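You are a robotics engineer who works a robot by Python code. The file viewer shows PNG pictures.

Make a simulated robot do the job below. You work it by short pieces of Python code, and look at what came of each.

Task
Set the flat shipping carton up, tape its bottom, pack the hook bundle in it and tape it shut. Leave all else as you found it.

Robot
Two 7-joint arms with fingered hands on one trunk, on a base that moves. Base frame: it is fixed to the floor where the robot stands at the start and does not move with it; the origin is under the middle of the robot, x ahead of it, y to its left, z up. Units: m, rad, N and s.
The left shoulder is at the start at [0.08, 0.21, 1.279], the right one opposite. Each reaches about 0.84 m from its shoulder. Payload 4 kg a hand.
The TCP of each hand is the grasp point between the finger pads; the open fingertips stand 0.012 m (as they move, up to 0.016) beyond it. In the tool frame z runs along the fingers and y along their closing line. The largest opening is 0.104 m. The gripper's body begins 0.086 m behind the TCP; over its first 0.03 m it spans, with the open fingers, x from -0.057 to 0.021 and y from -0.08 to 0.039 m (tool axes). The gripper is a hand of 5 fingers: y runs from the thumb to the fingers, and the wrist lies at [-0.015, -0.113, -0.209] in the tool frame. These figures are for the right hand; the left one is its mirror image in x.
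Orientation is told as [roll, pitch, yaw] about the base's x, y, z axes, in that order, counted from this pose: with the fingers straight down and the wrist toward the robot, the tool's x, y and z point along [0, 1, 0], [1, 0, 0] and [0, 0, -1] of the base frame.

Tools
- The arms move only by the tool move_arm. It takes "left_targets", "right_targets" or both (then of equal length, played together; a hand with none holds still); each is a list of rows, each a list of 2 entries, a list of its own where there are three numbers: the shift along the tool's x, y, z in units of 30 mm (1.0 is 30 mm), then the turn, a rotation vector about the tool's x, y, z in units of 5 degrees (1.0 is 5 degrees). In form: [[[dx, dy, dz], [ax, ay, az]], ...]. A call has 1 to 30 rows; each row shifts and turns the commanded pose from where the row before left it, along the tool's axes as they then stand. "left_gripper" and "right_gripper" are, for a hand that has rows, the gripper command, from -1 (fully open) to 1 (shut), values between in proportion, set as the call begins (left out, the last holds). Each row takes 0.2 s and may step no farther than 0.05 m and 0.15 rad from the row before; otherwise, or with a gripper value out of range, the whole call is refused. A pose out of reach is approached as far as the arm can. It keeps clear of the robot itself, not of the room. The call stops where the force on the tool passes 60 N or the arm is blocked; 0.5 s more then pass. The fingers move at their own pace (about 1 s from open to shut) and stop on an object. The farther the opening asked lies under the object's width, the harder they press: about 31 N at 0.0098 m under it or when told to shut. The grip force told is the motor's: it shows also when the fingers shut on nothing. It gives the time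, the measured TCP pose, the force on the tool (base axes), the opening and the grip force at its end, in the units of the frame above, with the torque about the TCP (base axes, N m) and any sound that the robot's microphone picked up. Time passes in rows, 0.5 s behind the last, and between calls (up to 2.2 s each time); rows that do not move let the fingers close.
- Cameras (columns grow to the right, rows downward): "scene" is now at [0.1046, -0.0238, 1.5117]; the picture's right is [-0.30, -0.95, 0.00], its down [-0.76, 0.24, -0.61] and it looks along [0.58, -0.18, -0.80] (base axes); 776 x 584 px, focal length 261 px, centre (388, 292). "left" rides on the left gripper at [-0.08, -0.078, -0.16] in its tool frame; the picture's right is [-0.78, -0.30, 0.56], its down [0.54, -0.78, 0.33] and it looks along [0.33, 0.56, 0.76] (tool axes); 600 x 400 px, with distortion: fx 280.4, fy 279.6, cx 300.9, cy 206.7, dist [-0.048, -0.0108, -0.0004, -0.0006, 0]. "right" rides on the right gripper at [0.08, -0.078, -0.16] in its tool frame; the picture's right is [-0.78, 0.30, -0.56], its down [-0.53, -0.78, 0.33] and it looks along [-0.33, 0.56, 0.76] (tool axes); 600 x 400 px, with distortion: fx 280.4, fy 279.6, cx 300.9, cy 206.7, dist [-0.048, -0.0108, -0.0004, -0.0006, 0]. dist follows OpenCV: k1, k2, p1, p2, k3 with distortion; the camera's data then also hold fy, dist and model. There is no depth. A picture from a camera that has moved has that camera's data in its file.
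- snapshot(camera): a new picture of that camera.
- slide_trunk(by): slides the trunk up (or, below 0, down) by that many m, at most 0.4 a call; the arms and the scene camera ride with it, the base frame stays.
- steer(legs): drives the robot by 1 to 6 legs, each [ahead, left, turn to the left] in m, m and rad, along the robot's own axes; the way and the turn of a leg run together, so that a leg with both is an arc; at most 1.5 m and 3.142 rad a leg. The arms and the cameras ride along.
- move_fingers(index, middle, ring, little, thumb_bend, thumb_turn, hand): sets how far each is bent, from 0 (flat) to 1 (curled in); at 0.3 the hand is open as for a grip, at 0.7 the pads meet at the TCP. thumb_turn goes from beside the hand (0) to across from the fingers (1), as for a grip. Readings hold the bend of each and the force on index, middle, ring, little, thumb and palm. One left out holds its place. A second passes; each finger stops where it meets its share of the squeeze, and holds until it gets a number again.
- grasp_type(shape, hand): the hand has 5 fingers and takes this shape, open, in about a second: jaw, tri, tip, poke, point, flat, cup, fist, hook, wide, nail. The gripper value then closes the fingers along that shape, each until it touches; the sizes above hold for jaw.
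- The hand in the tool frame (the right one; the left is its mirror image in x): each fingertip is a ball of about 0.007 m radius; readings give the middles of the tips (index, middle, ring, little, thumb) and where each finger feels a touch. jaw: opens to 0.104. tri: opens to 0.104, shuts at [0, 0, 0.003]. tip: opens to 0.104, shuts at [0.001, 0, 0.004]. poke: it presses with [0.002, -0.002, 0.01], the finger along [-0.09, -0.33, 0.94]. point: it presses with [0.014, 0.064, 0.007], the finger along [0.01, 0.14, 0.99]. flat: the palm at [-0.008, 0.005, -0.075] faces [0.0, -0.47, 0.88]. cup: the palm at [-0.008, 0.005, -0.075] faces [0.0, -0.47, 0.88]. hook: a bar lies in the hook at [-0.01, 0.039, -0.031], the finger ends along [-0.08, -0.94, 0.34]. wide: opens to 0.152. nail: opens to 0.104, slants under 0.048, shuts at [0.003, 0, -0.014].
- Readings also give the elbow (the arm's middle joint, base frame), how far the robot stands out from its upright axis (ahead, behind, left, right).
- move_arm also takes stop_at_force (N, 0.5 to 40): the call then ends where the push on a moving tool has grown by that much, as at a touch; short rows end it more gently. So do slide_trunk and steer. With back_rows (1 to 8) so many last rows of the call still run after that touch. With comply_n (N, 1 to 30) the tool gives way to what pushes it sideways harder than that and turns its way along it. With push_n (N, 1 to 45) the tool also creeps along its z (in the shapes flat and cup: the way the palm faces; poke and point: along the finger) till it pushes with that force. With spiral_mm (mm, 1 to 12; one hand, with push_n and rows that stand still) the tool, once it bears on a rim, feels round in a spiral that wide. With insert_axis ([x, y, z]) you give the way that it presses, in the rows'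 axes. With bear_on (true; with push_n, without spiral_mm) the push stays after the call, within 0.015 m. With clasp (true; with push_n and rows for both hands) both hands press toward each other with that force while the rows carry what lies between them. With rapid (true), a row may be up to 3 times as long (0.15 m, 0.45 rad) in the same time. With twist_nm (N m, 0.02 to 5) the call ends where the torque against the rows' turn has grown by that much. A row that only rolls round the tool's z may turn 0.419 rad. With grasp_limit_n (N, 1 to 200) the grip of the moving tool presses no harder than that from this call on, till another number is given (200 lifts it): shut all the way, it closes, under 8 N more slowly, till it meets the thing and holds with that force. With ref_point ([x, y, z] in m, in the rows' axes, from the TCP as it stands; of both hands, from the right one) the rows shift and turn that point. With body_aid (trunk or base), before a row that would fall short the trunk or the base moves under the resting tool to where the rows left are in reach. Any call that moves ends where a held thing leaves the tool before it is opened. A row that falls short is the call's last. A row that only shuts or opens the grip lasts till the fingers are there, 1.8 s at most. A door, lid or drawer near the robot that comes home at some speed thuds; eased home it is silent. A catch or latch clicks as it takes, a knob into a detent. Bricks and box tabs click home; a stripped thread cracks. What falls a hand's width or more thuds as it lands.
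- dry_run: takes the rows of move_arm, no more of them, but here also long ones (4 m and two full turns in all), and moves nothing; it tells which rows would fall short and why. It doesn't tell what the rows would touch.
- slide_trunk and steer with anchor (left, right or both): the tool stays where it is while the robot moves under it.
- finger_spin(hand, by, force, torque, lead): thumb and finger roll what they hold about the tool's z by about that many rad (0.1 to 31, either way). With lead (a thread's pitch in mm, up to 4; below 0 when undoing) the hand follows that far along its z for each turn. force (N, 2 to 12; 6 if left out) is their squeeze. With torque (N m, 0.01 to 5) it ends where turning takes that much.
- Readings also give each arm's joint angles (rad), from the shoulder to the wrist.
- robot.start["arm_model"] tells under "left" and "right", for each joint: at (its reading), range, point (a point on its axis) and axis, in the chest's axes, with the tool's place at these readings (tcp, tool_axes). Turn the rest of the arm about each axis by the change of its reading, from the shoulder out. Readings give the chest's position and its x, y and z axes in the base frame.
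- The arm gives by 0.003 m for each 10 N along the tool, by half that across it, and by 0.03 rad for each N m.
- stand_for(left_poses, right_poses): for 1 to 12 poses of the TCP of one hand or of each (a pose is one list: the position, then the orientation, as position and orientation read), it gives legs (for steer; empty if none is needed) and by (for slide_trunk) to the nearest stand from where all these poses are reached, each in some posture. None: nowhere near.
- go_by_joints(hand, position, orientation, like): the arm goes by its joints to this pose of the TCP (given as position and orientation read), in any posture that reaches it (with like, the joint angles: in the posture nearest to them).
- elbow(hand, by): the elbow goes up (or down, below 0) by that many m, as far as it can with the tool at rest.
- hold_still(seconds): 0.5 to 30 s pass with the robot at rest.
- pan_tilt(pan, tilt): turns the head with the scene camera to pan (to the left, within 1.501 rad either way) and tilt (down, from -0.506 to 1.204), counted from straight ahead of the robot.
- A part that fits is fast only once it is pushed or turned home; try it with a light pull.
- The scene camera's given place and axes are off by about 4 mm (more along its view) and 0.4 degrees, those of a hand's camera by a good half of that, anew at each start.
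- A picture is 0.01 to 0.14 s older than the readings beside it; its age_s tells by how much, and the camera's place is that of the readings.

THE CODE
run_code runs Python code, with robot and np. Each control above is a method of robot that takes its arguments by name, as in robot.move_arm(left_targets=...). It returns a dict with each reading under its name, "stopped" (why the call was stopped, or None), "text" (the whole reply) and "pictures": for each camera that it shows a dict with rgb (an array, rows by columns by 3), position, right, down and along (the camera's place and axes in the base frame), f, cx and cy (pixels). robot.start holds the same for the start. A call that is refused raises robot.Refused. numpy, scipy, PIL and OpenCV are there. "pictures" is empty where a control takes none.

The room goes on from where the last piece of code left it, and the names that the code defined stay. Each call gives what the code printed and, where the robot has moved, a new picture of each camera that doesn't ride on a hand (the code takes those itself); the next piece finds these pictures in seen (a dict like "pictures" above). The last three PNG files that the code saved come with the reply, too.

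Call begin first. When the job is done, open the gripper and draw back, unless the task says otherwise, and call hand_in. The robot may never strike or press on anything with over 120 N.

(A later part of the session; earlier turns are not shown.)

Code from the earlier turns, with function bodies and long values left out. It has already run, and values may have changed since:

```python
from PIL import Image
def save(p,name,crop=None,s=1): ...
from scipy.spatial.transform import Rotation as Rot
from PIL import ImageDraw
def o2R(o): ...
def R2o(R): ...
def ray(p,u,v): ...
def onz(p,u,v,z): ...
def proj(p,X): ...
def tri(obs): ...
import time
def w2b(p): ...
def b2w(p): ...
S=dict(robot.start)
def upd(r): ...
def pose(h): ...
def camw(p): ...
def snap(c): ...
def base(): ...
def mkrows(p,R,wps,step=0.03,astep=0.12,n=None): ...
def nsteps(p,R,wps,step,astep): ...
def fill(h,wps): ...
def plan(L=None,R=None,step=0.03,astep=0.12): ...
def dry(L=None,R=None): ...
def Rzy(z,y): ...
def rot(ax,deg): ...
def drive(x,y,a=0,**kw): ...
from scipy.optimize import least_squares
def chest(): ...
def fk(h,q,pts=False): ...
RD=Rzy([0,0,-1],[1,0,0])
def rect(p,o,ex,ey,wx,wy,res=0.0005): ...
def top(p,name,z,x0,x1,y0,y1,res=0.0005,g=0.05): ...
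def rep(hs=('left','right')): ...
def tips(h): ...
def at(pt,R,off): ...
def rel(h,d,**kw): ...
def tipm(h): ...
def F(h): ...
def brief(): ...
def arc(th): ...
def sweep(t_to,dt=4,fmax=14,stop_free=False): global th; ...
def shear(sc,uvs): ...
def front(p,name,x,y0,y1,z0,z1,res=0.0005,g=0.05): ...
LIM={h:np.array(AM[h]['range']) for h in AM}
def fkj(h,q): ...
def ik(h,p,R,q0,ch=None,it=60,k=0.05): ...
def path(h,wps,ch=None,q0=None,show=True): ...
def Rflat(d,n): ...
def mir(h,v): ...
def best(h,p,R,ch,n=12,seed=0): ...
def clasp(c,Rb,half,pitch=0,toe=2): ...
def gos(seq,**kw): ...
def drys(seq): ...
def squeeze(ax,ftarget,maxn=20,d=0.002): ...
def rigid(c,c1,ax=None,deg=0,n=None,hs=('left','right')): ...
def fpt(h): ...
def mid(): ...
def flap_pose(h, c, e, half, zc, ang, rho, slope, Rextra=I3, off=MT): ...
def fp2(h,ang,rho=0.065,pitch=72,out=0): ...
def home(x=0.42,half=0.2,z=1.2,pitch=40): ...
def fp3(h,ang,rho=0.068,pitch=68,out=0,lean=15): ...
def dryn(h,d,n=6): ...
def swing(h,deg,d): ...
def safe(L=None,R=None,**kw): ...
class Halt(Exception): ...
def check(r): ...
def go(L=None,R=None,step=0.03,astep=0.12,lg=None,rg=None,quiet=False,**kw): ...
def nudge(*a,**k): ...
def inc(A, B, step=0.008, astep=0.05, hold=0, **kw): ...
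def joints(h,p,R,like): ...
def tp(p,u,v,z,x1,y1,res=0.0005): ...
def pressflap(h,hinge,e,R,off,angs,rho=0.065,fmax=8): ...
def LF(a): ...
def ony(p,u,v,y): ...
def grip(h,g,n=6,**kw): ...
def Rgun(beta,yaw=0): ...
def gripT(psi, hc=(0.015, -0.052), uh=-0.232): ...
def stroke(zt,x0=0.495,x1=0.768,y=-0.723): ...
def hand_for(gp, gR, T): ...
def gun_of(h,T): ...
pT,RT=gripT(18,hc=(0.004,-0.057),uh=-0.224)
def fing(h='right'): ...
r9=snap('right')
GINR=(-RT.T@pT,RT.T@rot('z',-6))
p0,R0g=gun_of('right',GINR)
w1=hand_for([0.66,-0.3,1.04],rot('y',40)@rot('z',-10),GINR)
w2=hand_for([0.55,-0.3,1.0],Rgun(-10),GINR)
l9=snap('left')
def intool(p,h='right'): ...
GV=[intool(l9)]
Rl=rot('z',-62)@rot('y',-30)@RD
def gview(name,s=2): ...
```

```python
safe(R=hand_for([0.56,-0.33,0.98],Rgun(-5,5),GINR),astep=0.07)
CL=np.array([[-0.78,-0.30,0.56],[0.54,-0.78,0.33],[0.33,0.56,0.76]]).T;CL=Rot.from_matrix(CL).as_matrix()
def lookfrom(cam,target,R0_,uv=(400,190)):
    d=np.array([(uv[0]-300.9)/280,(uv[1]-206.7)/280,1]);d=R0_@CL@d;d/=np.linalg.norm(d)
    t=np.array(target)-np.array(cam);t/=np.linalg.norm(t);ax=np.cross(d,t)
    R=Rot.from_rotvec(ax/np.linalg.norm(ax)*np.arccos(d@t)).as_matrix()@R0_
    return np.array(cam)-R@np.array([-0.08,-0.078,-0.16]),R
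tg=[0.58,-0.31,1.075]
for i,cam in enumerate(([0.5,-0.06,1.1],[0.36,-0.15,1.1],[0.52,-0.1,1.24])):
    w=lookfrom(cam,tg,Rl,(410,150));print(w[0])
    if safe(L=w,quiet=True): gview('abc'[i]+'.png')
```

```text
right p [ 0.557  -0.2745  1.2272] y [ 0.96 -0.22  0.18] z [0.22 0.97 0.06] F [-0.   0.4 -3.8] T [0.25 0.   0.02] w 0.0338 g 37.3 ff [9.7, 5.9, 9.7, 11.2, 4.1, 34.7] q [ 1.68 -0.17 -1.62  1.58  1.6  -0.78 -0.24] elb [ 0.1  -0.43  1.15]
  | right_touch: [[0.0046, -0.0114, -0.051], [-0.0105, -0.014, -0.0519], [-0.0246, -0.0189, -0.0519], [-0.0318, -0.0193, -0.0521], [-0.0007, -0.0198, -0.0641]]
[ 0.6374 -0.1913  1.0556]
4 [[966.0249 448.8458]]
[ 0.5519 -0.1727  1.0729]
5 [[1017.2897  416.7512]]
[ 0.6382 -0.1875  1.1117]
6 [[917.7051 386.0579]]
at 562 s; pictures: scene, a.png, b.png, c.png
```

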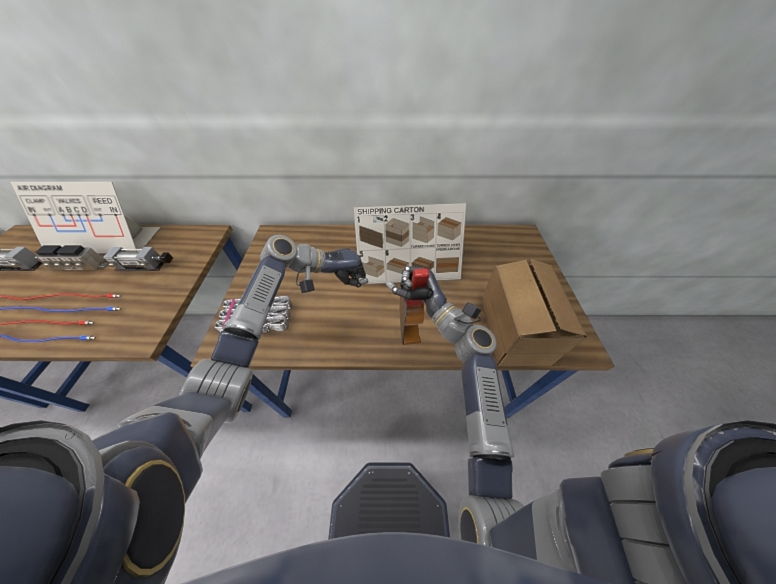

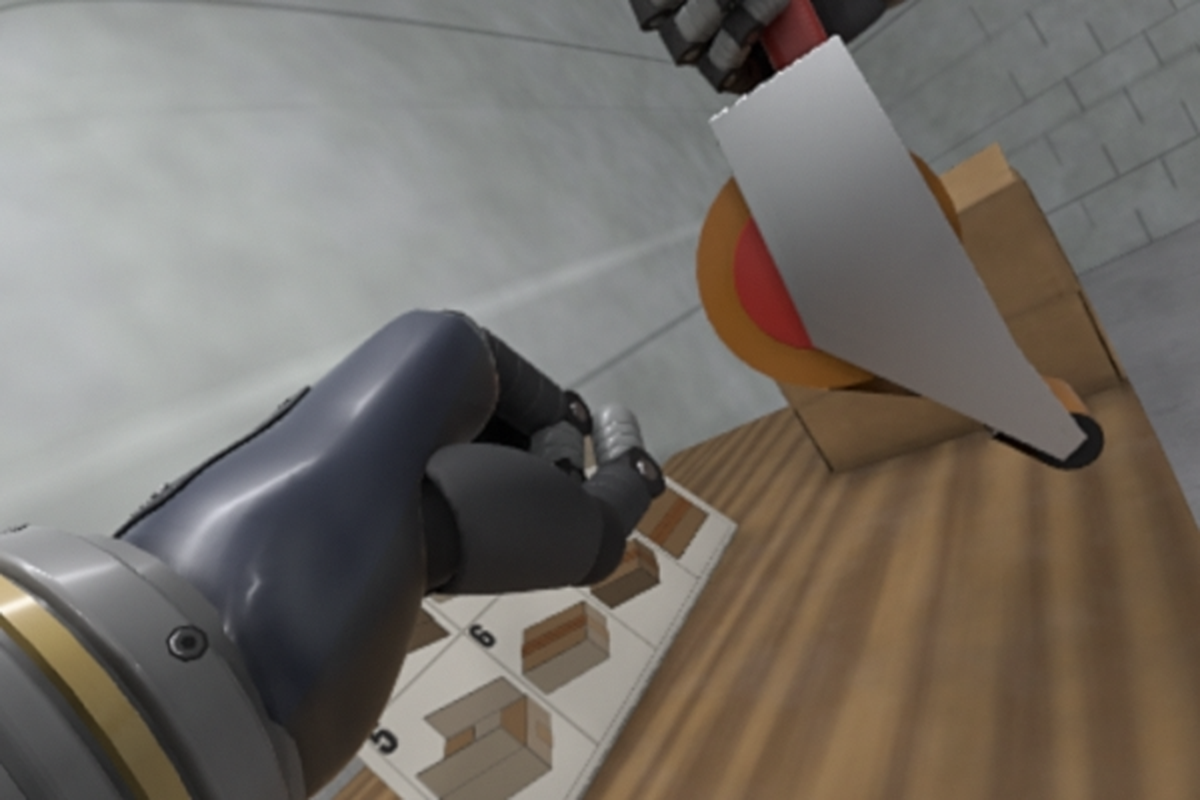

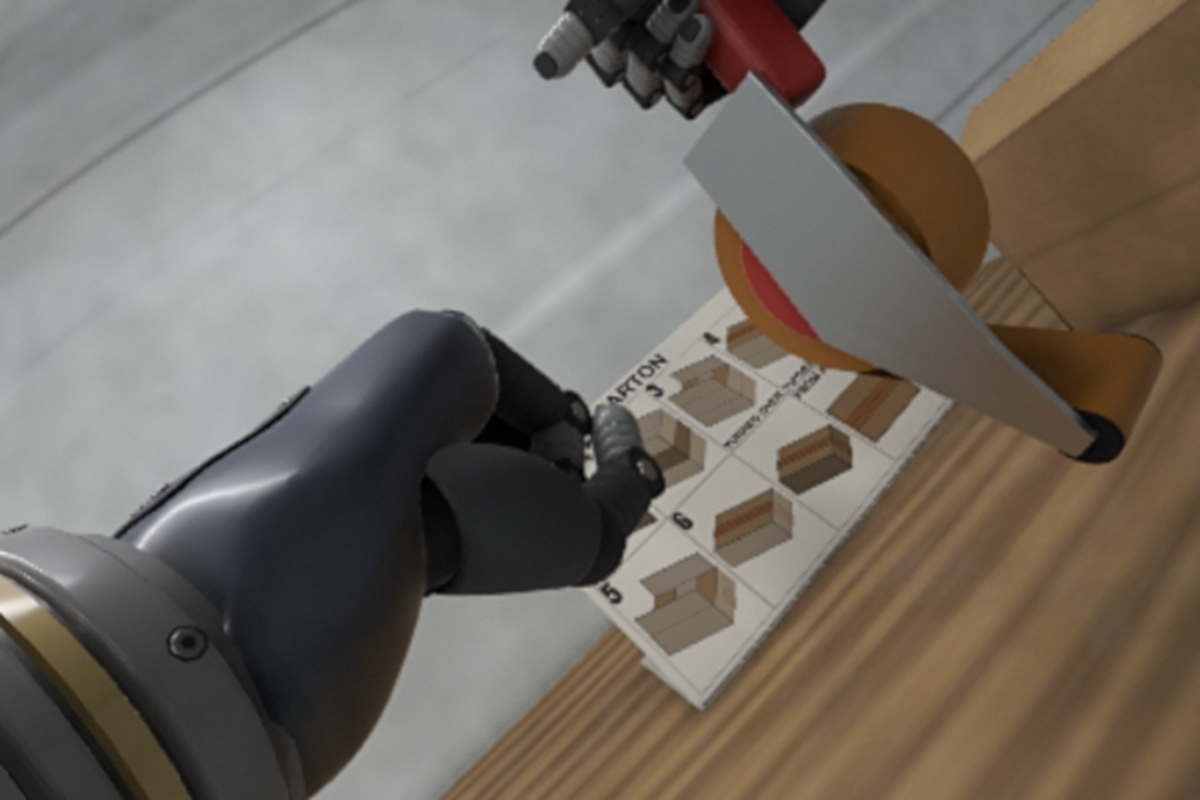

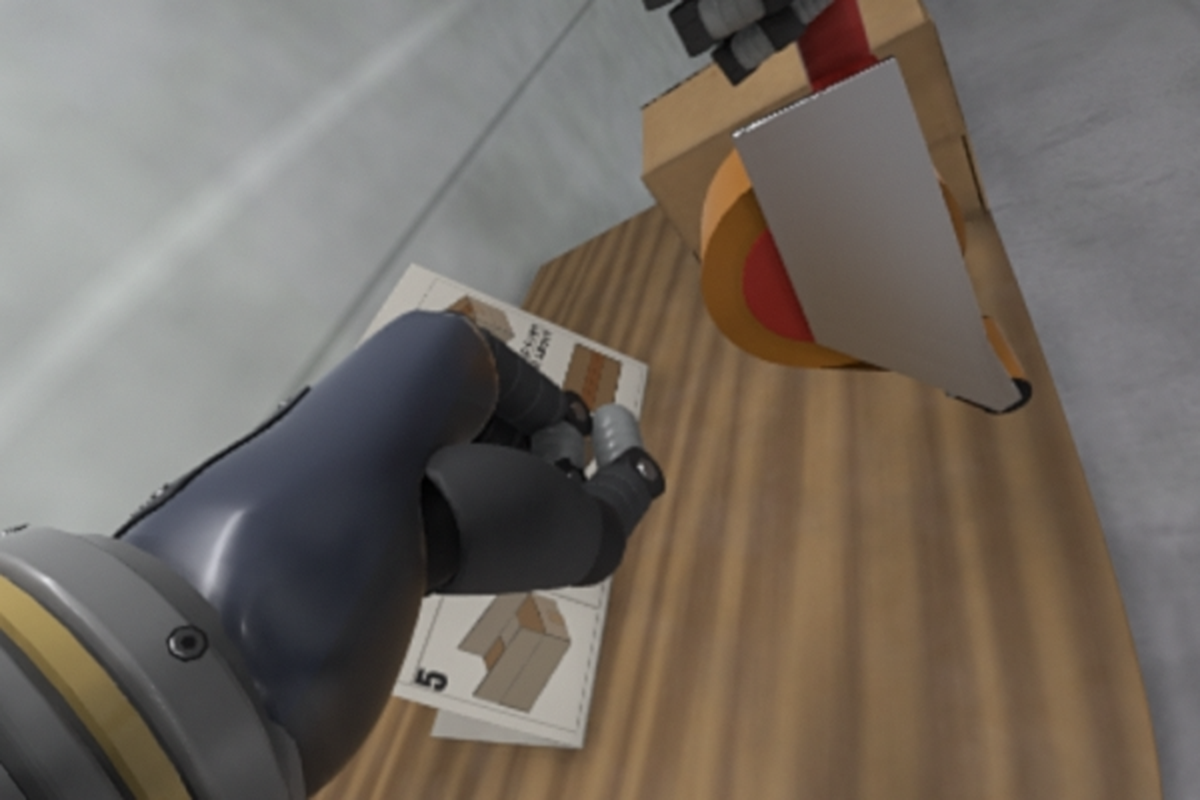

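```python
def T_(l): return tri([(GV[i],u/2,v/2) for i,u,v in l])
cA=T_([(4,709,121),(5,683,161),(6,733,137),(0,272,71)]);cB_=T_([(4,838,36),(5,748,73),(6,895,62)])
cC=T_([(4,1087,437),(5,1095,436),(6,1022,398),(1,957,222),(2,968,172),(3,884,263)]);cD=T_([(4,1063,461),(5,1076,457),(6,998,411),(1,933,243),(2,957,196),(3,871,270)])
cE=T_([(4,811,347),(5,821,342),(6,816,343),(1,713,129),(2,771,95)])
for c in(cA,cB_,cC,cD,cE):print(c)
Pp=np.array([c[0] for c in(cA,cB_,cC,cD,cE)]);m=Pp.mean(0);w=np.linalg.svd(Pp-m)[2][2];w*=np.sign(w@GINR[1][:,2]);print(w,(Pp-m)@w)
e=cE[0]-cA[0];e-=w*(e@w);e/=np.linalg.norm(e);print('edge A-E',e,'A-B',(cA[0]-cB_[0]),np.linalg.norm(cA[0]-cB_[0]))
tipc=(cC[0]+cD[0])/2;d=cA[0]-tipc;print('tip->A',d@e,d@np.cross(w,e))
print(GINR)
```

```text
(array([-0.0676,  0.0143, -0.0266]), [0.0011, 0.0009, 0.0003, 0.0019])
(array([-0.0621, -0.037 , -0.0449]), [0.0002, 0.0007, 0.0009])
(array([-0.2349, -0.0761, -0.0559]), [0.0008, 0.0012, 0.0004, 0.0012, 0.0005, 0.0002])
(array([-0.2434, -0.0678, -0.0534]), [0.0008, 0.0008, 0.0016, 0.0014, 0.0007, 0.0037])
(array([-0.1701,  0.0051, -0.0274]), [0.0006, 0.0004, 0.0002, 0.0006, 0.0005])
[-0.0175  0.3432 -0.9391] [ 0.0003 -0.0002 -0.0002  0.0004 -0.0003]
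edge A-E [-0.9961 -0.0868 -0.0131] A-B [-0.0055  0.0513  0.0183] 0.05471968487354786
tip->A -0.1787726813963256 0.0755010939108514
(array([-0.242 , -0.0278, -0.0673]), array([[-0.9945, -0.1045,  0.    ],
       [-0.0994,  0.9458,  0.309 ],
       [-0.0323,  0.3073, -0.9511]]))
at 562 s; pictures: none, as the robot has not moved
```

```python
Rg=np.stack([e,np.cross(w,e),w],1)
def onpl(i,u,v,off):
    o,d=ray(GV[i],u/2,v/2);X=o+d*((m+w*off-o)@w)/(d@w);return Rg.T@(X-tipc)
pts=np.array([onpl(*a,0.004) for a in[(4,1104,440),(4,1094,461),(4,1070,470),(4,1085,415),(4,1100,426),(1,974,220),(1,962,242),(1,938,251),(1,958,198),(5,1125,440),(5,1110,461),(5,1090,463),(5,1105,418)]])
sol=least_squares(lambda x:np.hypot(pts[:,0]-x[0],pts[:,1]-x[1])-x[2],[0,0,0.012]);print(sol.x,sol.fun.round(4))
print('blade',onpl(4,993,435,0.004),onpl(1,876,220,0.004),onpl(2,908,188,0.004),onpl(2,916,176,0.004),onpl(2,831,201,0.053),onpl(2,838,178,0.053))
GINR=(tipc+Rg@[sol.x[0],sol.x[1],0.0285],Rg);print(GINR)
def gunlines():
    t=np.linspace(0,2*np.pi,40);c=np.stack([np.cos(t),np.sin(t),0*t],1);L=[]
    for wv in(-0.025,0.025):
        L.append(c*0.012+[0,0,wv]);L.append(c*0.053+[-0.1052,0.0604,wv])
    L.append(np.array([[-0.0105,0.0262,-0.025],[-0.0105,0.0262,0.025]]));L.append(np.array([[-0.289,0.0334,0],[-0.169,0.0334,0]]))
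    return L
def overlay(p,lines,name,s=2,crop=None,col=(0,255,0)):
    im=Image.fromarray(np.asarray(p['rgb']).astype(np.uint8));im=im.resize((int(im.width*s),int(im.height*s)),Image.LANCZOS);d=ImageDraw.Draw(im)
    for l in lines: d.line([tuple(x) for x in (proj(p,l)+0.5)*s],fill=col)
    if crop: im=im.crop([int(c*s) for c in crop])
    im.save(name)
GL=[GINR[0]+l@GINR[1].T for l in gunlines()]
overlay(GV[5],GL,'a.png',3,(300,0,600,260));overlay(GV[2],GL,'b.png',4,(280,0,520,140));overlay(GV[3],GL,'c.png',4,(320,0,520,160))
```

```text
[-0.0021  0.0013  0.0124] [-0.0002 -0.0002 -0.0006  0.0004  0.0002 -0.0006  0.0003  0.0008 -0.0009  0.0006 -0.0001 -0.0002  0.0005]
blade [-0.0138  0.0247  0.0039] [-0.0118  0.0255  0.0039] [-0.0116  0.025   0.0039] [-0.0142  0.0189  0.0039] [-0.0115  0.0271  0.0529] [-0.0198  0.0184  0.0529]
(array([-0.2377, -0.0608, -0.081 ]), array([[-0.9961, -0.086 , -0.0175],
       [-0.0868,  0.9353,  0.3432],
       [-0.0131,  0.3434, -0.9391]]))
at 562 s; pictures: a.png, b.png, c.png
```

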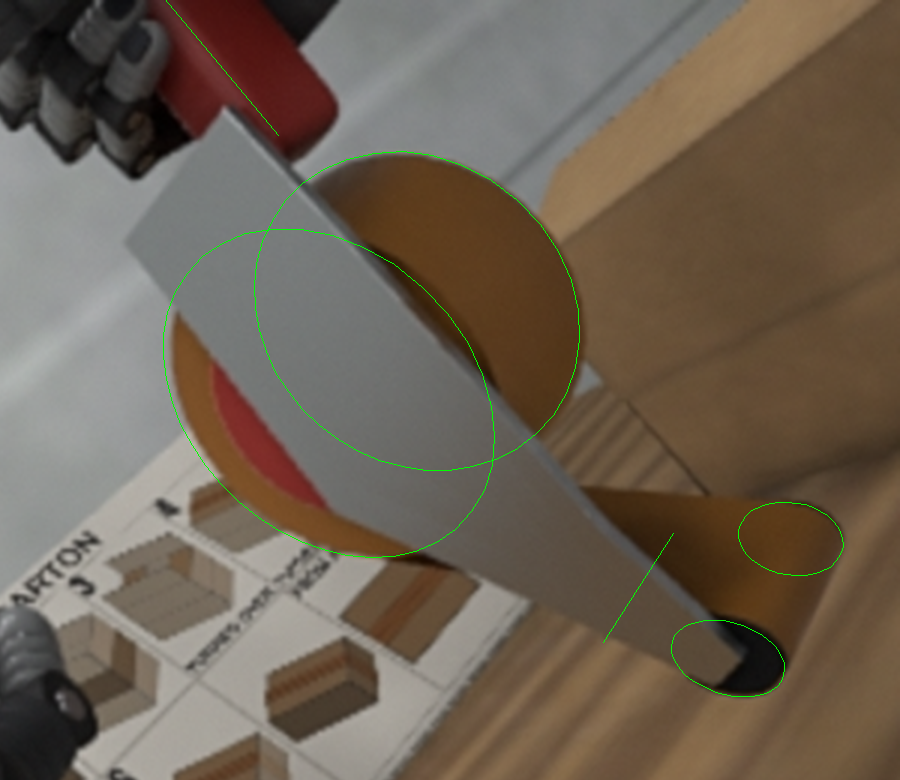

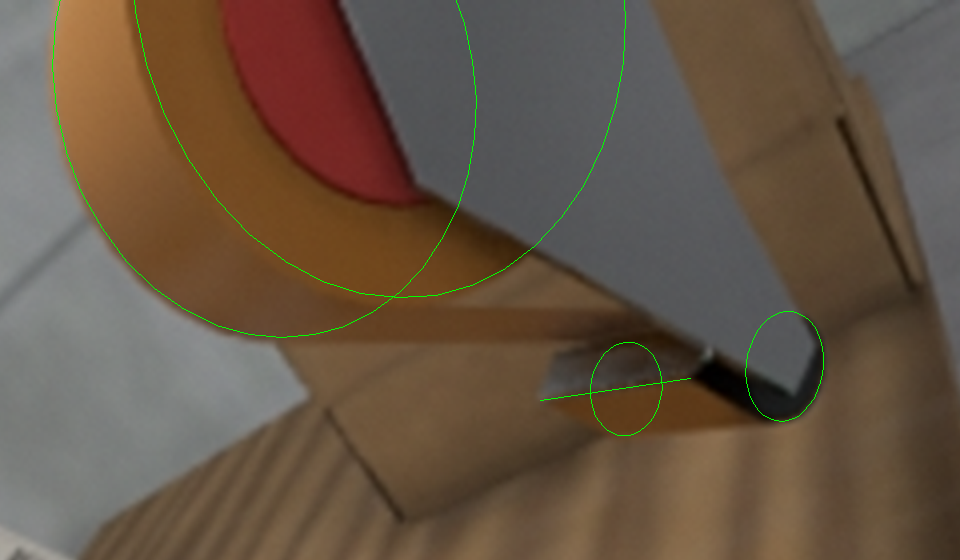

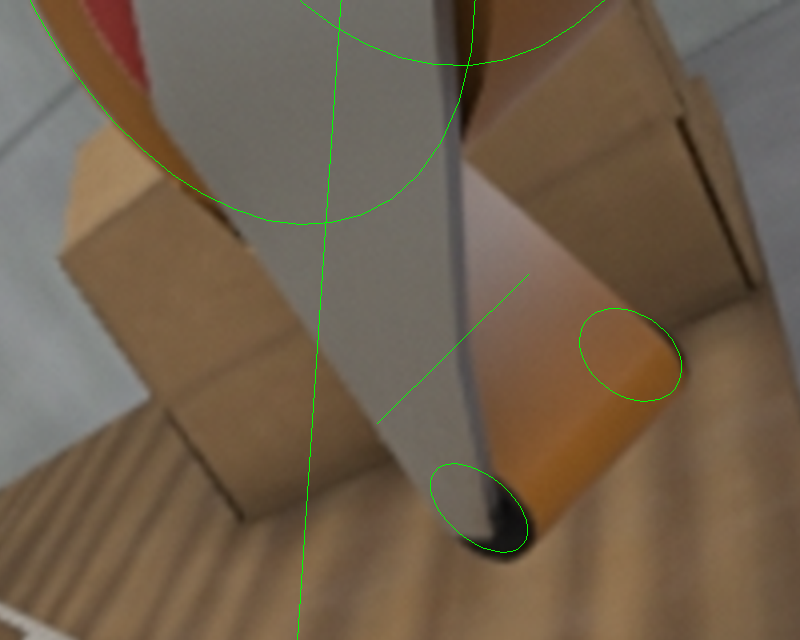

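```python
def stroke2(zt,x0=0.495,x1=0.769,y=-0.723):
    return [([x1+0.012,y,zt-0.045],40),([x1+0.012,y,zt],35),([x1,y,zt+0.012],25),([x1-0.08,y,zt+0.012],5),([x0+0.09,y,zt+0.012],-20),([x0,y,zt+0.012],-45),([x0-0.012,y,zt-0.02],-54),([x0-0.012,y,zt-0.07],-54),([x0-0.02,y,zt-0.07],-20)]
def swivel_best(h,p,R,ch,prev=None):
    # analytic-ish scan: seeds with different elbow positions, keep normal branch
    out=[]
    for q1,q3 in((0,0),(0.5,-0.6),(1.0,-1.2)):
        q0=np.array([q1,0.5,q3,1.5,1.4,-1.0,-0.5 if h=='right' else -1.3])
        q,e,P=ik(h,p,R,q0,ch,it=30,k=0.05)
        if e<0.003: out.append((np.minimum(q-LIM[h][:,0],LIM[h][:,1]-q).min(),q,P))
    return max(out,key=lambda x:x[0]) if out else None
import itertools
t0=time.time()
for ch in([0.3,-0.62,1.42,0],[0.2,-0.62,1.42,0],[0.1,-0.62,1.42,0],[0.0,-0.68,1.40,0],[-0.08,-0.7,1.36,0],[0.2,-0.5,1.42,-20],[0.25,-0.45,1.42,-35],[0.12,-0.8,1.42,20]):
    s=[]
    for p,b in stroke2(1.0545):
        r=swivel_best('right',*hand_for(p,Rgun(b),GINR),ch);s.append('XXXX      ' if r is None else '%.2f(%4.1f)'%(r[0],r[1][1]))
    l=[swivel_best('left',[x,-0.70,1.06],rot('z',yw)@rot('y',pt)@RD,ch) for x,yw,pt in((0.65,-90,0),(0.6,-60,-10),(0.58,-40,-20))]
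    print(ch,' '.join(s),'| L',['X' if r is None else '%.2f'%r[0] for r in l])
print(time.time()-t0)
```

```text
[0.3, -0.62, 1.42, 0] 1.08( 0.7) 1.26( 0.8) 1.00( 0.5) 0.43(-0.0) 0.10(-1.0) XXXX       XXXX       0.02(-1.0) XXXX       | L ['0.79', '0.54', '0.49']
[0.2, -0.62, 1.42, 0] 0.34( 1.1) 0.67( 1.0) 1.05( 0.8) 0.77( 0.3) 0.34(-0.7) 0.08(-1.1) 0.17(-1.0) 0.14(-0.9) 0.17(-1.0) | L ['0.86', '0.80', '0.66']
[0.1, -0.62, 1.42, 0] XXXX       XXXX       0.20( 1.3) 1.19( 0.6) 0.59(-0.1) 0.43(-0.7) 0.38(-0.7) 0.29(-0.6) 0.56(-0.6) | L ['0.74', '1.09', '0.92']
[0.0, -0.68, 1.4, 0] XXXX       XXXX       XXXX       0.79( 1.0) 0.91( 0.3) 0.71(-0.4) 0.59(-0.5) 0.48(-0.4) 0.76(-0.2) | L ['X', '1.04', '1.15']
[-0.08, -0.7, 1.36, 0] XXXX       XXXX       XXXX       XXXX       1.18( 0.6) 0.34( 0.0) 0.59(-0.4) 0.55(-0.4) 0.91( 0.1) | L ['X', '0.59', '1.10']
[0.2, -0.5, 1.42, -20] XXXX       XXXX       0.41( 1.2) 1.13( 0.6) 0.59(-0.1) 0.34(-0.6) 0.12(-0.6) 0.05(-0.6) 0.62(-0.5) | L ['0.90', '0.80', '0.74']
[0.25, -0.45, 1.42, -35] XXXX       XXXX       0.10( 1.3) 1.22( 0.7) 0.70( 0.0) 0.23(-0.4) 0.02(-0.5) XXXX       0.48(-0.3) | L ['0.83', '0.66', '0.69']
[0.12, -0.8, 1.42, 20] XXXX       0.35( 1.2) 0.83( 0.9) 0.95( 0.4) 0.52(-0.2) 0.22(-0.9) 0.29(-0.9) 0.37(-0.8) 0.24(-0.9) | L ['0.53', '1.01', '0.96']
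6.533944129943848
at 562 s; pictures: none, as the robot has not moved
```

```python
safe(L=([0.52,0.0,1.2],rot('z',-60)@rot('y',-10)@RD),quiet=True)
drive(-0.15,-0.28,0)
gp,gR=gun_of('right',GINR);print(gp)
safe(R=hand_for(gp+[0.0,-0.17,0.08],Rgun(-5,10),GINR))
gp,gR=gun_of('right',GINR)
safe(R=hand_for(gp+[0.1,0.04,0.09],Rgun(20,0),GINR))
print(gun_of('right',GINR)[0],chest()[0])
```

```text
base [-0.1499 -0.2775  0.    ] None
[ 0.3372 -0.3394  0.9792]
NOT RUN: right hand would fall short: row 2, 3, 4, 5, 6, 7 (row 2: joint 1 at its end (1 is at the shoulder); short by 0.01 m and 0.0 rad; another posture of the arm reaches the last pose; with body_aid the robot looks for a place from which the rows are in reach)
right fingertips at the last pose, as now bent (base frame): [[0.213, -0.562, 1.307], [0.213, -0.561, 1.292], [0.21, -0.561, 1.279], [0.213, -0.562, 1.268], [0.233, -0.517, 1.296]]
NOT RUN: right hand would fall short: row 1, 2, 3, 4, 5, 6, 7, 8 (row 1: joint 1 at its end (1 is at the shoulder); short by 0.005 m and 0.0 rad; another posture of the arm reaches the last pose; with body_aid the robot looks for a place from which the rows are in reach)
right fingertips at the last pose, as now bent (base frame): [[0.466, -0.414, 1.287], [0.46, -0.411, 1.274], [0.452, -0.409, 1.263], [0.45, -0.409, 1.252], [0.488, -0.372, 1.271]]
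[ 0.3372 -0.3394  0.9792] [-0.1494 -0.2754  1.4525]
at 567 s; pictures: scene
```

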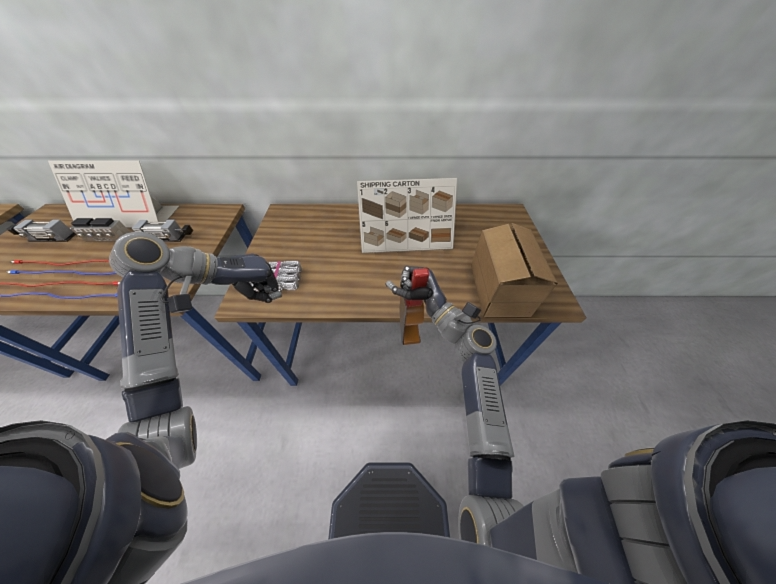

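```python
w=hand_for([0.38,-0.36,1.06],Rgun(5,0),GINR)
q,e,P=ik('right',*w,[0.9,0.55,-1.0,1.6,1.3,-0.6,0.3],k=0.0);print(q,e,P[3])
joints('right',*w,q);fing()
save(snap('right'),'r.png',s=1.5)
```

```text
[ 0.5827  0.4783 -0.8945  1.5679  0.9963 -0.3617  0.975 ] 1.3279418682041632e-16 [ 0.0264 -0.5676  1.1811]
Traceback (most recent call last):
  File "code84", line 4, in <module>
    joints('right',*w,q);fing()
    ~~~~~~^^^^^^^^^^^^^^
  File "code51", line 28, in joints
    r=upd(robot.go_by_joints(hand=h,position=w2b(p).tolist(),orientation=R2o(RW@R).tolist(),like=[float(x) for x in like]));rep(h);return r
          ~~~~~~~~~~~~~~~~~~^^^^^^^^^^^^^^^^^^^^^^^^^^^^^^^^^^^^^^^^^^^^^^^^^^^^^^^^^^^^^^^^^^^^^^^^^^^^^^^^^^^^^^^^^^^^^^
Refused: it found no way there; nothing moved
at 567 s; pictures: scene
```

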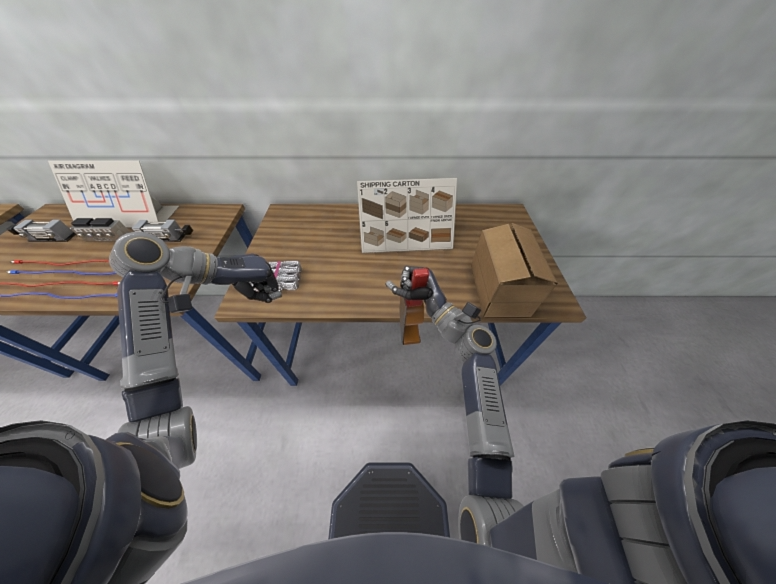

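```python
for d in([-0.04,0,0],[-0.05,-0.1,0],[-0.04,-0.15,0.05],[0,0,0.06],[-0.02,-0.1,0.06],[0,-0.1,-0.04]): dryn('right',d)
print(S['text'])
```

```text
[-0.04, 0, 0] every row is in reach
[-0.05, -0.1, 0] every row is in reach
[-0.04, -0.15, 0.05] every row is in reach
[0, 0, 0.06] every row is in reach
[-0.02, -0.1, 0.06] every row is in reach
[0, -0.1, -0.04] right hand would fall short: row 4, 5, 6 (row 4: joint 1 at its end (1 is at the shoulder); short by 0.01 m and 0.0 rad; another posture of the arm reaches the last pose; with body_aid the robot looks
time_s: 566.5
left_position: [0.3184, -0.085, 1.2001]
left_orientation: [0.002, -0.174, -1.306]
left_wrist_force: [0.5, 0.0, 0.4]
left_wrist_torque: [0.0, -0.01, -0.02]
left_gripper_width: 0.0
left_grasp_force: 0.0
left_shape: fist
left_bend: [1.0, 1.0, 1.0, 1.0, 0.86, 0.85]
left_finger forces: [0.0, 0.1, 0.0, 0.0, 0.0, 0.0]
left_fingertips: [[-0.0051, -0.0054, -0.0575], [0.0096, -0.007, -0.0581], [0.0248, -0.0087, -0.0617], [0.0368, -0.0103, -0.0674], [-0.0193, 0.0181, -0.0201]]
left_joint angles: [0.946, 0.707, -0.6, 1.564, 1.232, -1.747, -0.967]
left_elbow: [0.0493, 0.0792, 1.215]
right_position: [0.2846, -0.362, 1.2282]
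right_orientation: [1.628, -0.184, -0.487]
right_wrist_force: [0.1, -0.6, -3.8]
right_wrist_torque: [0.26, 0.0, -0.01]
right_gripper_width: 0.0338
right_grasp_force: 37.5
right_shape: fingers
right_bend: [0.94, 0.95, 0.93, 0.91, 0.55, 1.0]
right_finger forces: [9.8, 5.9, 9.6, 11.2, 4.1, 34.6]
right_fingertips: [[0.004, -0.0123, -0.0477], [-0.0099, -0.0153, -0.0484], [-0.0228, -0.0199, -0.0495], [-0.0343, -0.019, -0.0497], [-0.0078, -0.0154, 0.0004]]
right_touch: [[0.0038, -0.0105, -0.0512], [-0.0106, -0.0132, -0.0522], [-0.0248, -0.0196, -0.052], [-0.0314, -0.0189, -0.0525], [0.0005, -0.0216, -0.0646]]
right_joint angles: [1.693, -0.175, -1.628, 1.578, 1.6, -0.784, -0.248]
right_elbow: [-0.1913, -0.3985, 1.1577]
trunk travel left (down, up): [-0.827, 0.013]
robot x, y, heading: [-0.2158, -0.2301, -0.258]
stands out: [0.545, 0.27, 0.462, 0.281]
chest position: [-0.2147, -0.2282, 1.4525]
chest axes: [[0.9674, -0.2533, -0.001], [0.2533, 0.9674, -0.0008], [0.0012, 0.0005, 1.0]]
head pan, tilt: [0.0, 0.899]
at 567 s; pictures: scene
```

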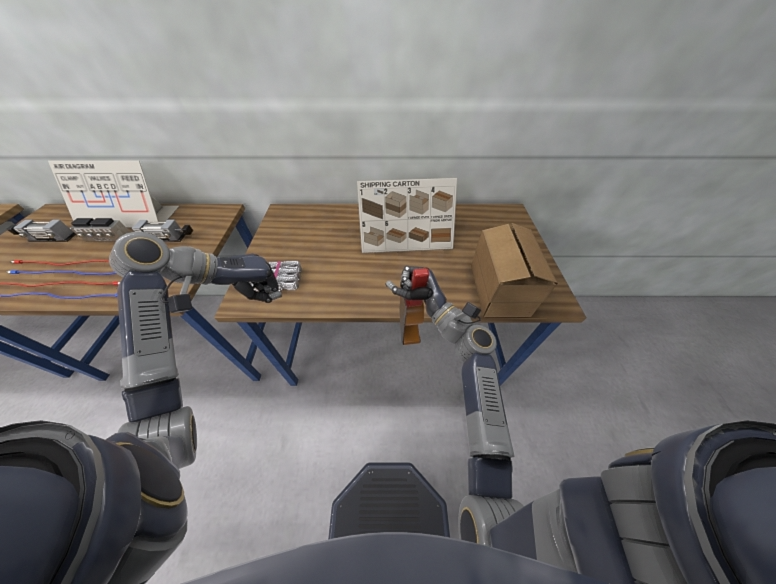

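```python
nudge(dr=[-0.04,-0.15,0.05],n=8);rep('right')
upd(robot.elbow(hand='right',by=0.04));rep('right')
```

```text
right p [ 0.3268 -0.4273  1.2787] y [ 0.96 -0.22  0.18] z [0.22 0.97 0.06] F [ 0.6  0.6 -4.6] T [0.25 0.07 0.02] w 0.0338 g 37.8 ff [9.8, 5.8, 9.6, 11.1, 4.3, 34.5] q [ 1.56  0.   -1.1   1.77  1.66 -1.14  0.04] elb [-0.09 -0.48  1.15]
  | right_touch: [[0.0037, -0.0107, -0.0525], [-0.0102, -0.0125, -0.0522], [-0.0246, -0.0186, -0.052], [-0.032, -0.0191, -0.0526], [0.0009, -0.0193, -0.0646]]
right p [ 0.3287 -0.4266  1.2779] y [ 0.96 -0.22  0.18] z [0.22 0.97 0.06] F [ 0.7  0.9 -3.8] T [ 0.22  0.03 -0.01] w 0.0338 g 37.7 ff [9.8, 6.0, 9.6, 10.9, 4.2, 34.5] q [ 1.55  0.01 -1.1   1.77  1.66 -1.14  0.04] elb [-0.09 -0.48  1.15]
  | right_touch: [[0.0045, -0.0118, -0.0521], [-0.01, -0.0132, -0.0517], [-0.0245, -0.0183, -0.0524], [-0.0323, -0.0188, -0.0525], [0.0008, -0.02, -0.0641]]
  | right hand out of reach, approached as far as the arm can: row 1
at 569 s; pictures: scene
```

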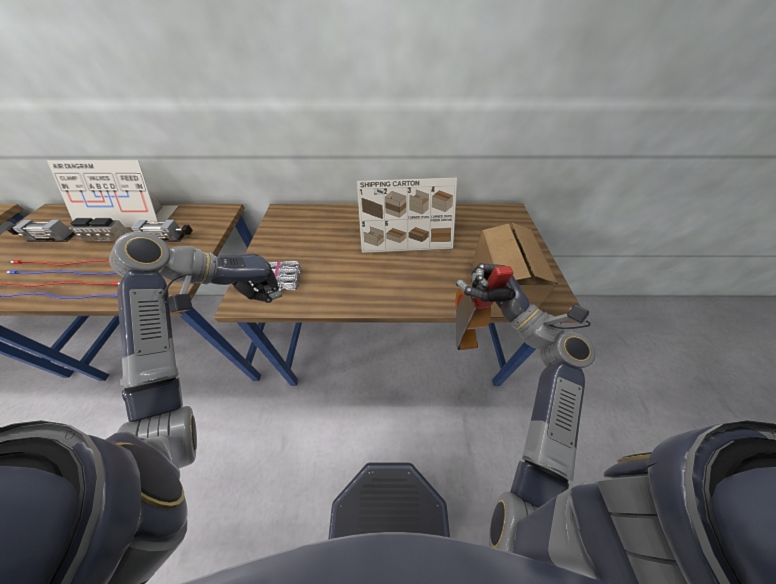

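```python
gp,gR=gun_of('right',GINR);print(gp)
safe(R=hand_for(gp+[0.0,-0.07,0.03],Rgun(-5,15),GINR))
gp,gR=gun_of('right',GINR)
safe(R=hand_for([0.33,-0.5,1.12],Rgun(15,5),GINR))
safe(R=hand_for([0.36,-0.37,1.14],Rgun(25,0),GINR))
```

```text
[ 0.2979 -0.4885  1.029 ]
right p [ 0.323  -0.4911  1.3075] y [ 0.98 -0.09  0.16] z [0.09 1.   0.04] F [ 0.1  0.7 -4.1] T [0.26 0.04 0.  ] w 0.034 g 37.6 ff [9.8, 5.9, 9.5, 11.2, 4.3, 34.4] q [ 1.45  0.38 -1.02  1.64  1.95 -1.19  0.13] elb [-0.07 -0.59  1.17]
  | right_touch: [[0.0044, -0.0112, -0.0521], [-0.0108, -0.0133, -0.0514], [-0.0244, -0.0188, -0.0509], [-0.0324, -0.0194, -0.0522], [0.0006, -0.0198, -0.064]]
right p [ 0.4479 -0.4288  1.3374] y [ 0.95 -0.26 -0.15] z [ 0.25  0.96 -0.08] F [ 0.5  0.5 -4.4] T [ 0.27 -0.15 -0.03] w 0.034 g 36.8 ff [9.7, 5.8, 9.5, 11.2, 4.5, 33.5] q [ 1.06  0.79 -1.11  1.63  1.5  -0.68  0.94] elb [ 0.01 -0.68  1.24]
  | right_touch: [[0.0037, -0.0115, -0.0524], [-0.0098, -0.0133, -0.0515], [-0.0247, -0.0185, -0.0516], [-0.0319, -0.0178, -0.0518], [0.0009, -0.0196, -0.064]]
right p [ 0.5217 -0.3099  1.3342] y [ 0.88 -0.34 -0.32] z [ 0.32  0.94 -0.13] F [ 0.9 -0.7 -4.2] T [ 0.19 -0.23  0.  ] w 0.034 g 37.3 ff [9.7, 5.8, 9.5, 11.2, 4.5, 33.4] q [ 0.59  0.96 -1.06  1.46  0.9  -0.63  1.73] elb [ 0.12 -0.63  1.27]
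  | right_touch: [[0.0044, -0.0106, -0.0523], [-0.0101, -0.0129, -0.052], [-0.0255, -0.0189, -0.0516], [-0.0321, -0.0181, -0.0521], [0.0007, -0.0201, -0.0648]]
at 574 s; pictures: scene
```

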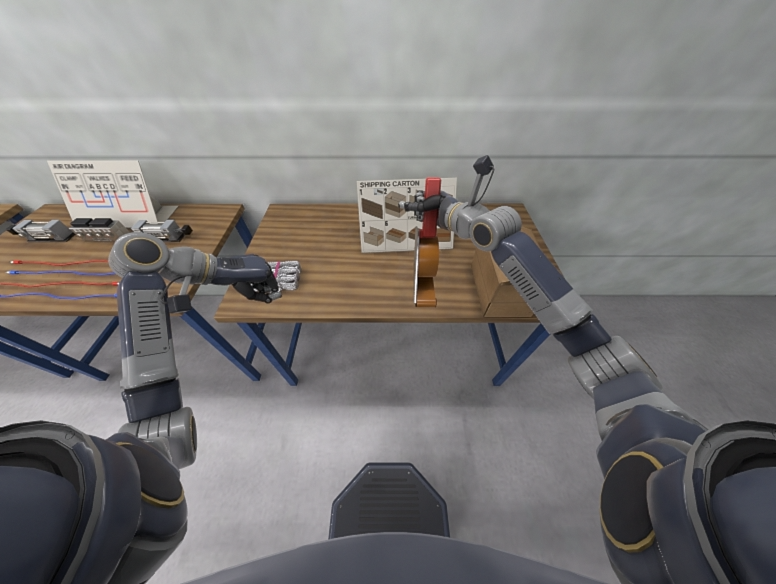

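```python
upd(robot.grasp_type(shape='jaw',hand='left'))
safe(L=([0.25,0.0,1.2],rot('z',-85)@rot('y',-5)@RD),lg=0.0,grasp_limit_n=200)
drive(-0.15,-0.64,0)
drive(0.23,-0.64,0)
rep();print(S['left_fingertips'],gun_of('right',GINR)[0])
sc=snap('scene');top(sc,'a.png',1.0545,0.42,0.85,-0.9,-0.55)
l9=snap('left');save(l9,'l.png',s=2)
```

```text
left p [0.2499 0.0016 1.2021] y [ 0.09 -0.99  0.09] z [ 0.01 -0.09 -1.  ] F [-1.   0.2 -0.9] T [ 0.04 -0.02  0.02] w 0.0516 g 0.0 ff [0.0, 0.0, 0.0, 0.0, 0.1, 0.0] q [ 1.15  0.8  -0.86  1.64  1.49 -1.95 -1.18] elb [-0.    0.13  1.23]
  | right_touch: [[0.0035, -0.0105, -0.0521], [-0.0096, -0.0129, -0.0518], [-0.0244, -0.0192, -0.0515], [-0.032, -0.0175, -0.0514], [0.0015, -0.0195, -0.065]]
base [-0.1471 -0.6366  0.007 ] None
base [ 0.2195 -0.6429  0.013 ] None
left p [ 0.6184 -0.36    1.2013] y [ 0.09 -0.99  0.09] z [ 0.   -0.09 -1.  ] F [-0.6  0.2 -0.4] T [-0.04  0.01  0.  ] w 0.0516 g 0.0 ff [0.0, 0.1, 0.0, 0.0, 0.0, 0.0] q [ 1.16  0.8  -0.86  1.65  1.49 -1.96 -1.18] elb [ 0.37 -0.23  1.23]
right p [ 0.8932 -0.6693  1.333 ] y [ 0.89 -0.34 -0.32] z [ 0.31  0.94 -0.13] F [ 0.8  0.  -5.5] T [ 0.25 -0.27  0.06] w 0.034 g 36.7 ff [9.6, 5.8, 9.5, 11.1, 4.5, 33.1] q [ 0.59  0.96 -1.07  1.47  0.89 -0.64  1.72] elb [ 0.49 -1.    1.27]
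  | right_touch: [[0.0033, -0.0115, -0.0525], [-0.0102, -0.0124, -0.0518], [-0.0248, -0.0184, -0.0511], [-0.0321, -0.0171, -0.0515], [0.0006, -0.0208, -0.0645]]
[[-0.006, 0.0328, 0.0048], [0.0122, 0.0337, 0.0038], [0.0275, 0.0347, 0.0008], [0.0415, 0.0348, -0.0129], [0.0, -0.0341, 0.0039]] [ 0.7322 -0.7287  1.1399]
at 582 s; pictures: scene, a.png, l.png
```

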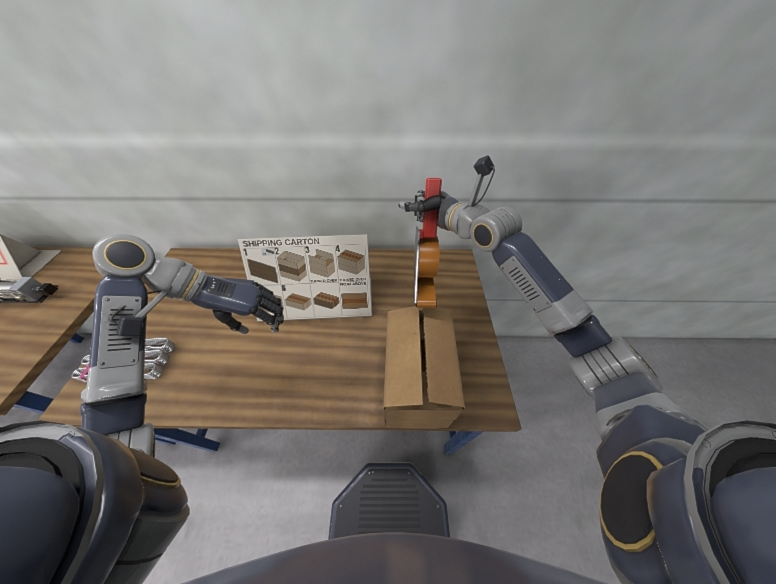

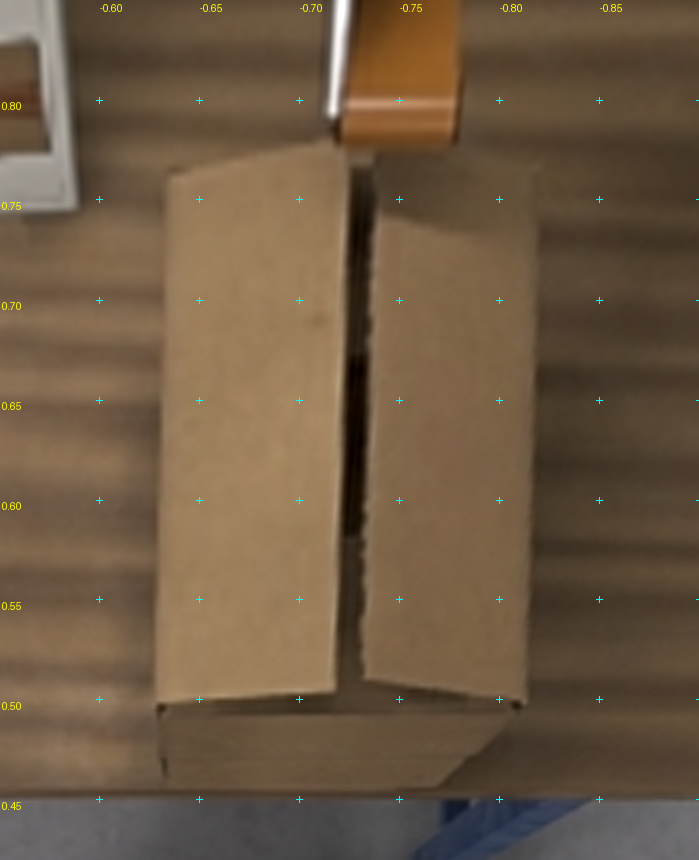

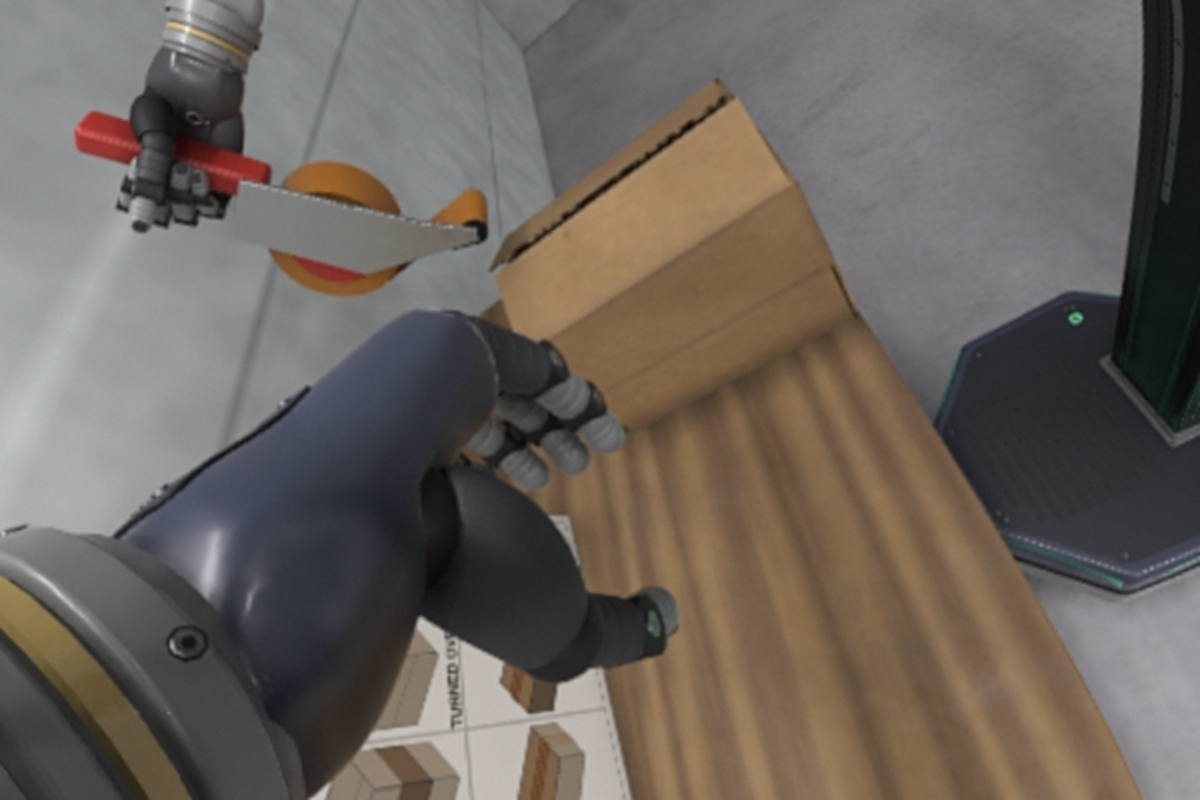

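```python
BY=-1.35;Rb=rot('z',BY);BC=np.array([0.6315,-0.724,0]);TOP=1.0545
def bp(s,z,l=0): return BC+Rb@[s,l,0]+[0,0,z]
def G(s,z,beta,l=0): return {'right':hand_for(bp(s,z,l),Rgun(beta,BY),GINR)}
def roller(): 
    p,R=gun_of('right',GINR);q=Rb.T@(p-BC);u=Rb.T@R[:,0];w=Rb.T@R[:,2]
    return 's %.4f l %.4f z %.4f beta %.1f wtilt %.1f wyaw %.1f'%(q[0],q[1],q[2],np.degrees(np.arctan2(-u[0],-u[2])),np.degrees(np.arcsin(w[2])),np.degrees(np.arcsin(w[0])))
safe(R=[G(0.18,1.13,30)['right'],G(0.175,1.005,36)['right']],step=0.015);print(roller())
RH=rot('z',-90+BY)@RD
safe(L=[(bp(-0.0,1.16,0.1),RH),(bp(0.0,1.12),RH)],step=0.02)
safe(L=(bp(0.0,1.092),RH),step=0.01,quiet=True)
for i in range(14):
    nudge(dl=[0,0,-0.004 if F('left')[2]<8 else -0.002],hold=1);print(pose('left')[0],F('left').round(1),S['left_finger forces'])
    if F('left')[2]>20:break
l9=snap('left');save(l9,'l.png',s=2)
```

```text
right p [ 1.0026 -0.675   1.1658] y [ 0.8  -0.37 -0.48] z [ 0.31  0.93 -0.19] F [-0.5 -1.  -4.4] T [ 0.24 -0.34  0.01] w 0.034 g 36.4 ff [9.6, 5.9, 9.5, 11.3, 4.8, 32.6] q [ 0.16  1.03 -0.81  0.51  1.56 -0.48  0.86] elb [ 0.54 -0.9   1.29]
  | right_touch: [[0.0038, -0.0114, -0.0522], [-0.01, -0.0126, -0.0521], [-0.0243, -0.019, -0.0522], [-0.0319, -0.018, -0.0525], [0.0011, -0.02, -0.0652]]
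s 0.1748 l -0.0008 z 1.0068 beta 35.9 wtilt 0.1 wyaw -0.4
left p [ 0.6312 -0.7254  1.119 ] y [-0.03 -1.    0.  ] z [-0. -0. -1.] F [ 0.2 -0.3  0.9] T [ 0.04 -0.01  0.01] w 0.0516 g 0.1 ff [0.1, 0.0, 0.1, 0.1, 0.1, 0.0] q [ 0.25  0.86 -1.21  1.51  1.16 -1.24 -0.59] elb [ 0.51 -0.36  1.25]
  | right_touch: [[0.0045, -0.0112, -0.0518], [-0.0096, -0.0131, -0.0521], [-0.0243, -0.0193, -0.0514], [-0.0311, -0.0174, -0.0514], [0.0009, -0.0197, -0.066]]
[ 0.6331 -0.7222  1.0883] [0.3 0.8 0.9] [0.0, 0.0, 0.0, 0.0, 0.0, 0.0]
[ 0.6333 -0.7233  1.0856] [-1.2  0.6  1.6] [0.1, 0.7, 0.0, 0.1, 1.0, 0.0]
[ 0.6328 -0.723   1.0826] [ 0.1 -0.2  2.4] [0.1, 0.9, 0.0, 0.0, 1.5, 0.0]
[ 0.6324 -0.7236  1.0776] [ 0.2 -0.1  5.1] [0.0, 2.1, 0.1, 0.0, 2.1, 0.1]
[ 0.6316 -0.7228  1.0739] [-0.3 -0.1  5.7] [0.1, 2.5, 0.0, 0.0, 2.7, 0.1]
[ 0.6326 -0.7256  1.0709] [-1.5  0.2  5. ] [0.0, 2.9, 0.0, 0.0, 2.1, 0.0]
[ 0.6322 -0.7239  1.068 ] [-0.9  0.5  6.7] [2.5, 1.0, 0.1, 0.1, 3.3, 0.0]
[ 0.6323 -0.7243  1.0648] [-1.2 -0.  11.6] [0.5, 5.9, 0.0, 0.1, 5.1, 0.0]
[ 0.6324 -0.7246  1.0652] [ 0.3 -0.7 15. ] [0.0, 4.1, 0.0, 0.1, 10.9, 0.1]
[ 0.6325 -0.7246  1.0649] [ 0.  -0.9 18.9] [3.0, 2.6, 0.1, 0.1, 13.7, 0.0]
[ 0.6323 -0.7243  1.0644] [-0.4  1.  21.4] [8.5, 1.4, 0.1, 0.0, 11.2, 0.0]
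at 600 s; pictures: scene, l.png
```

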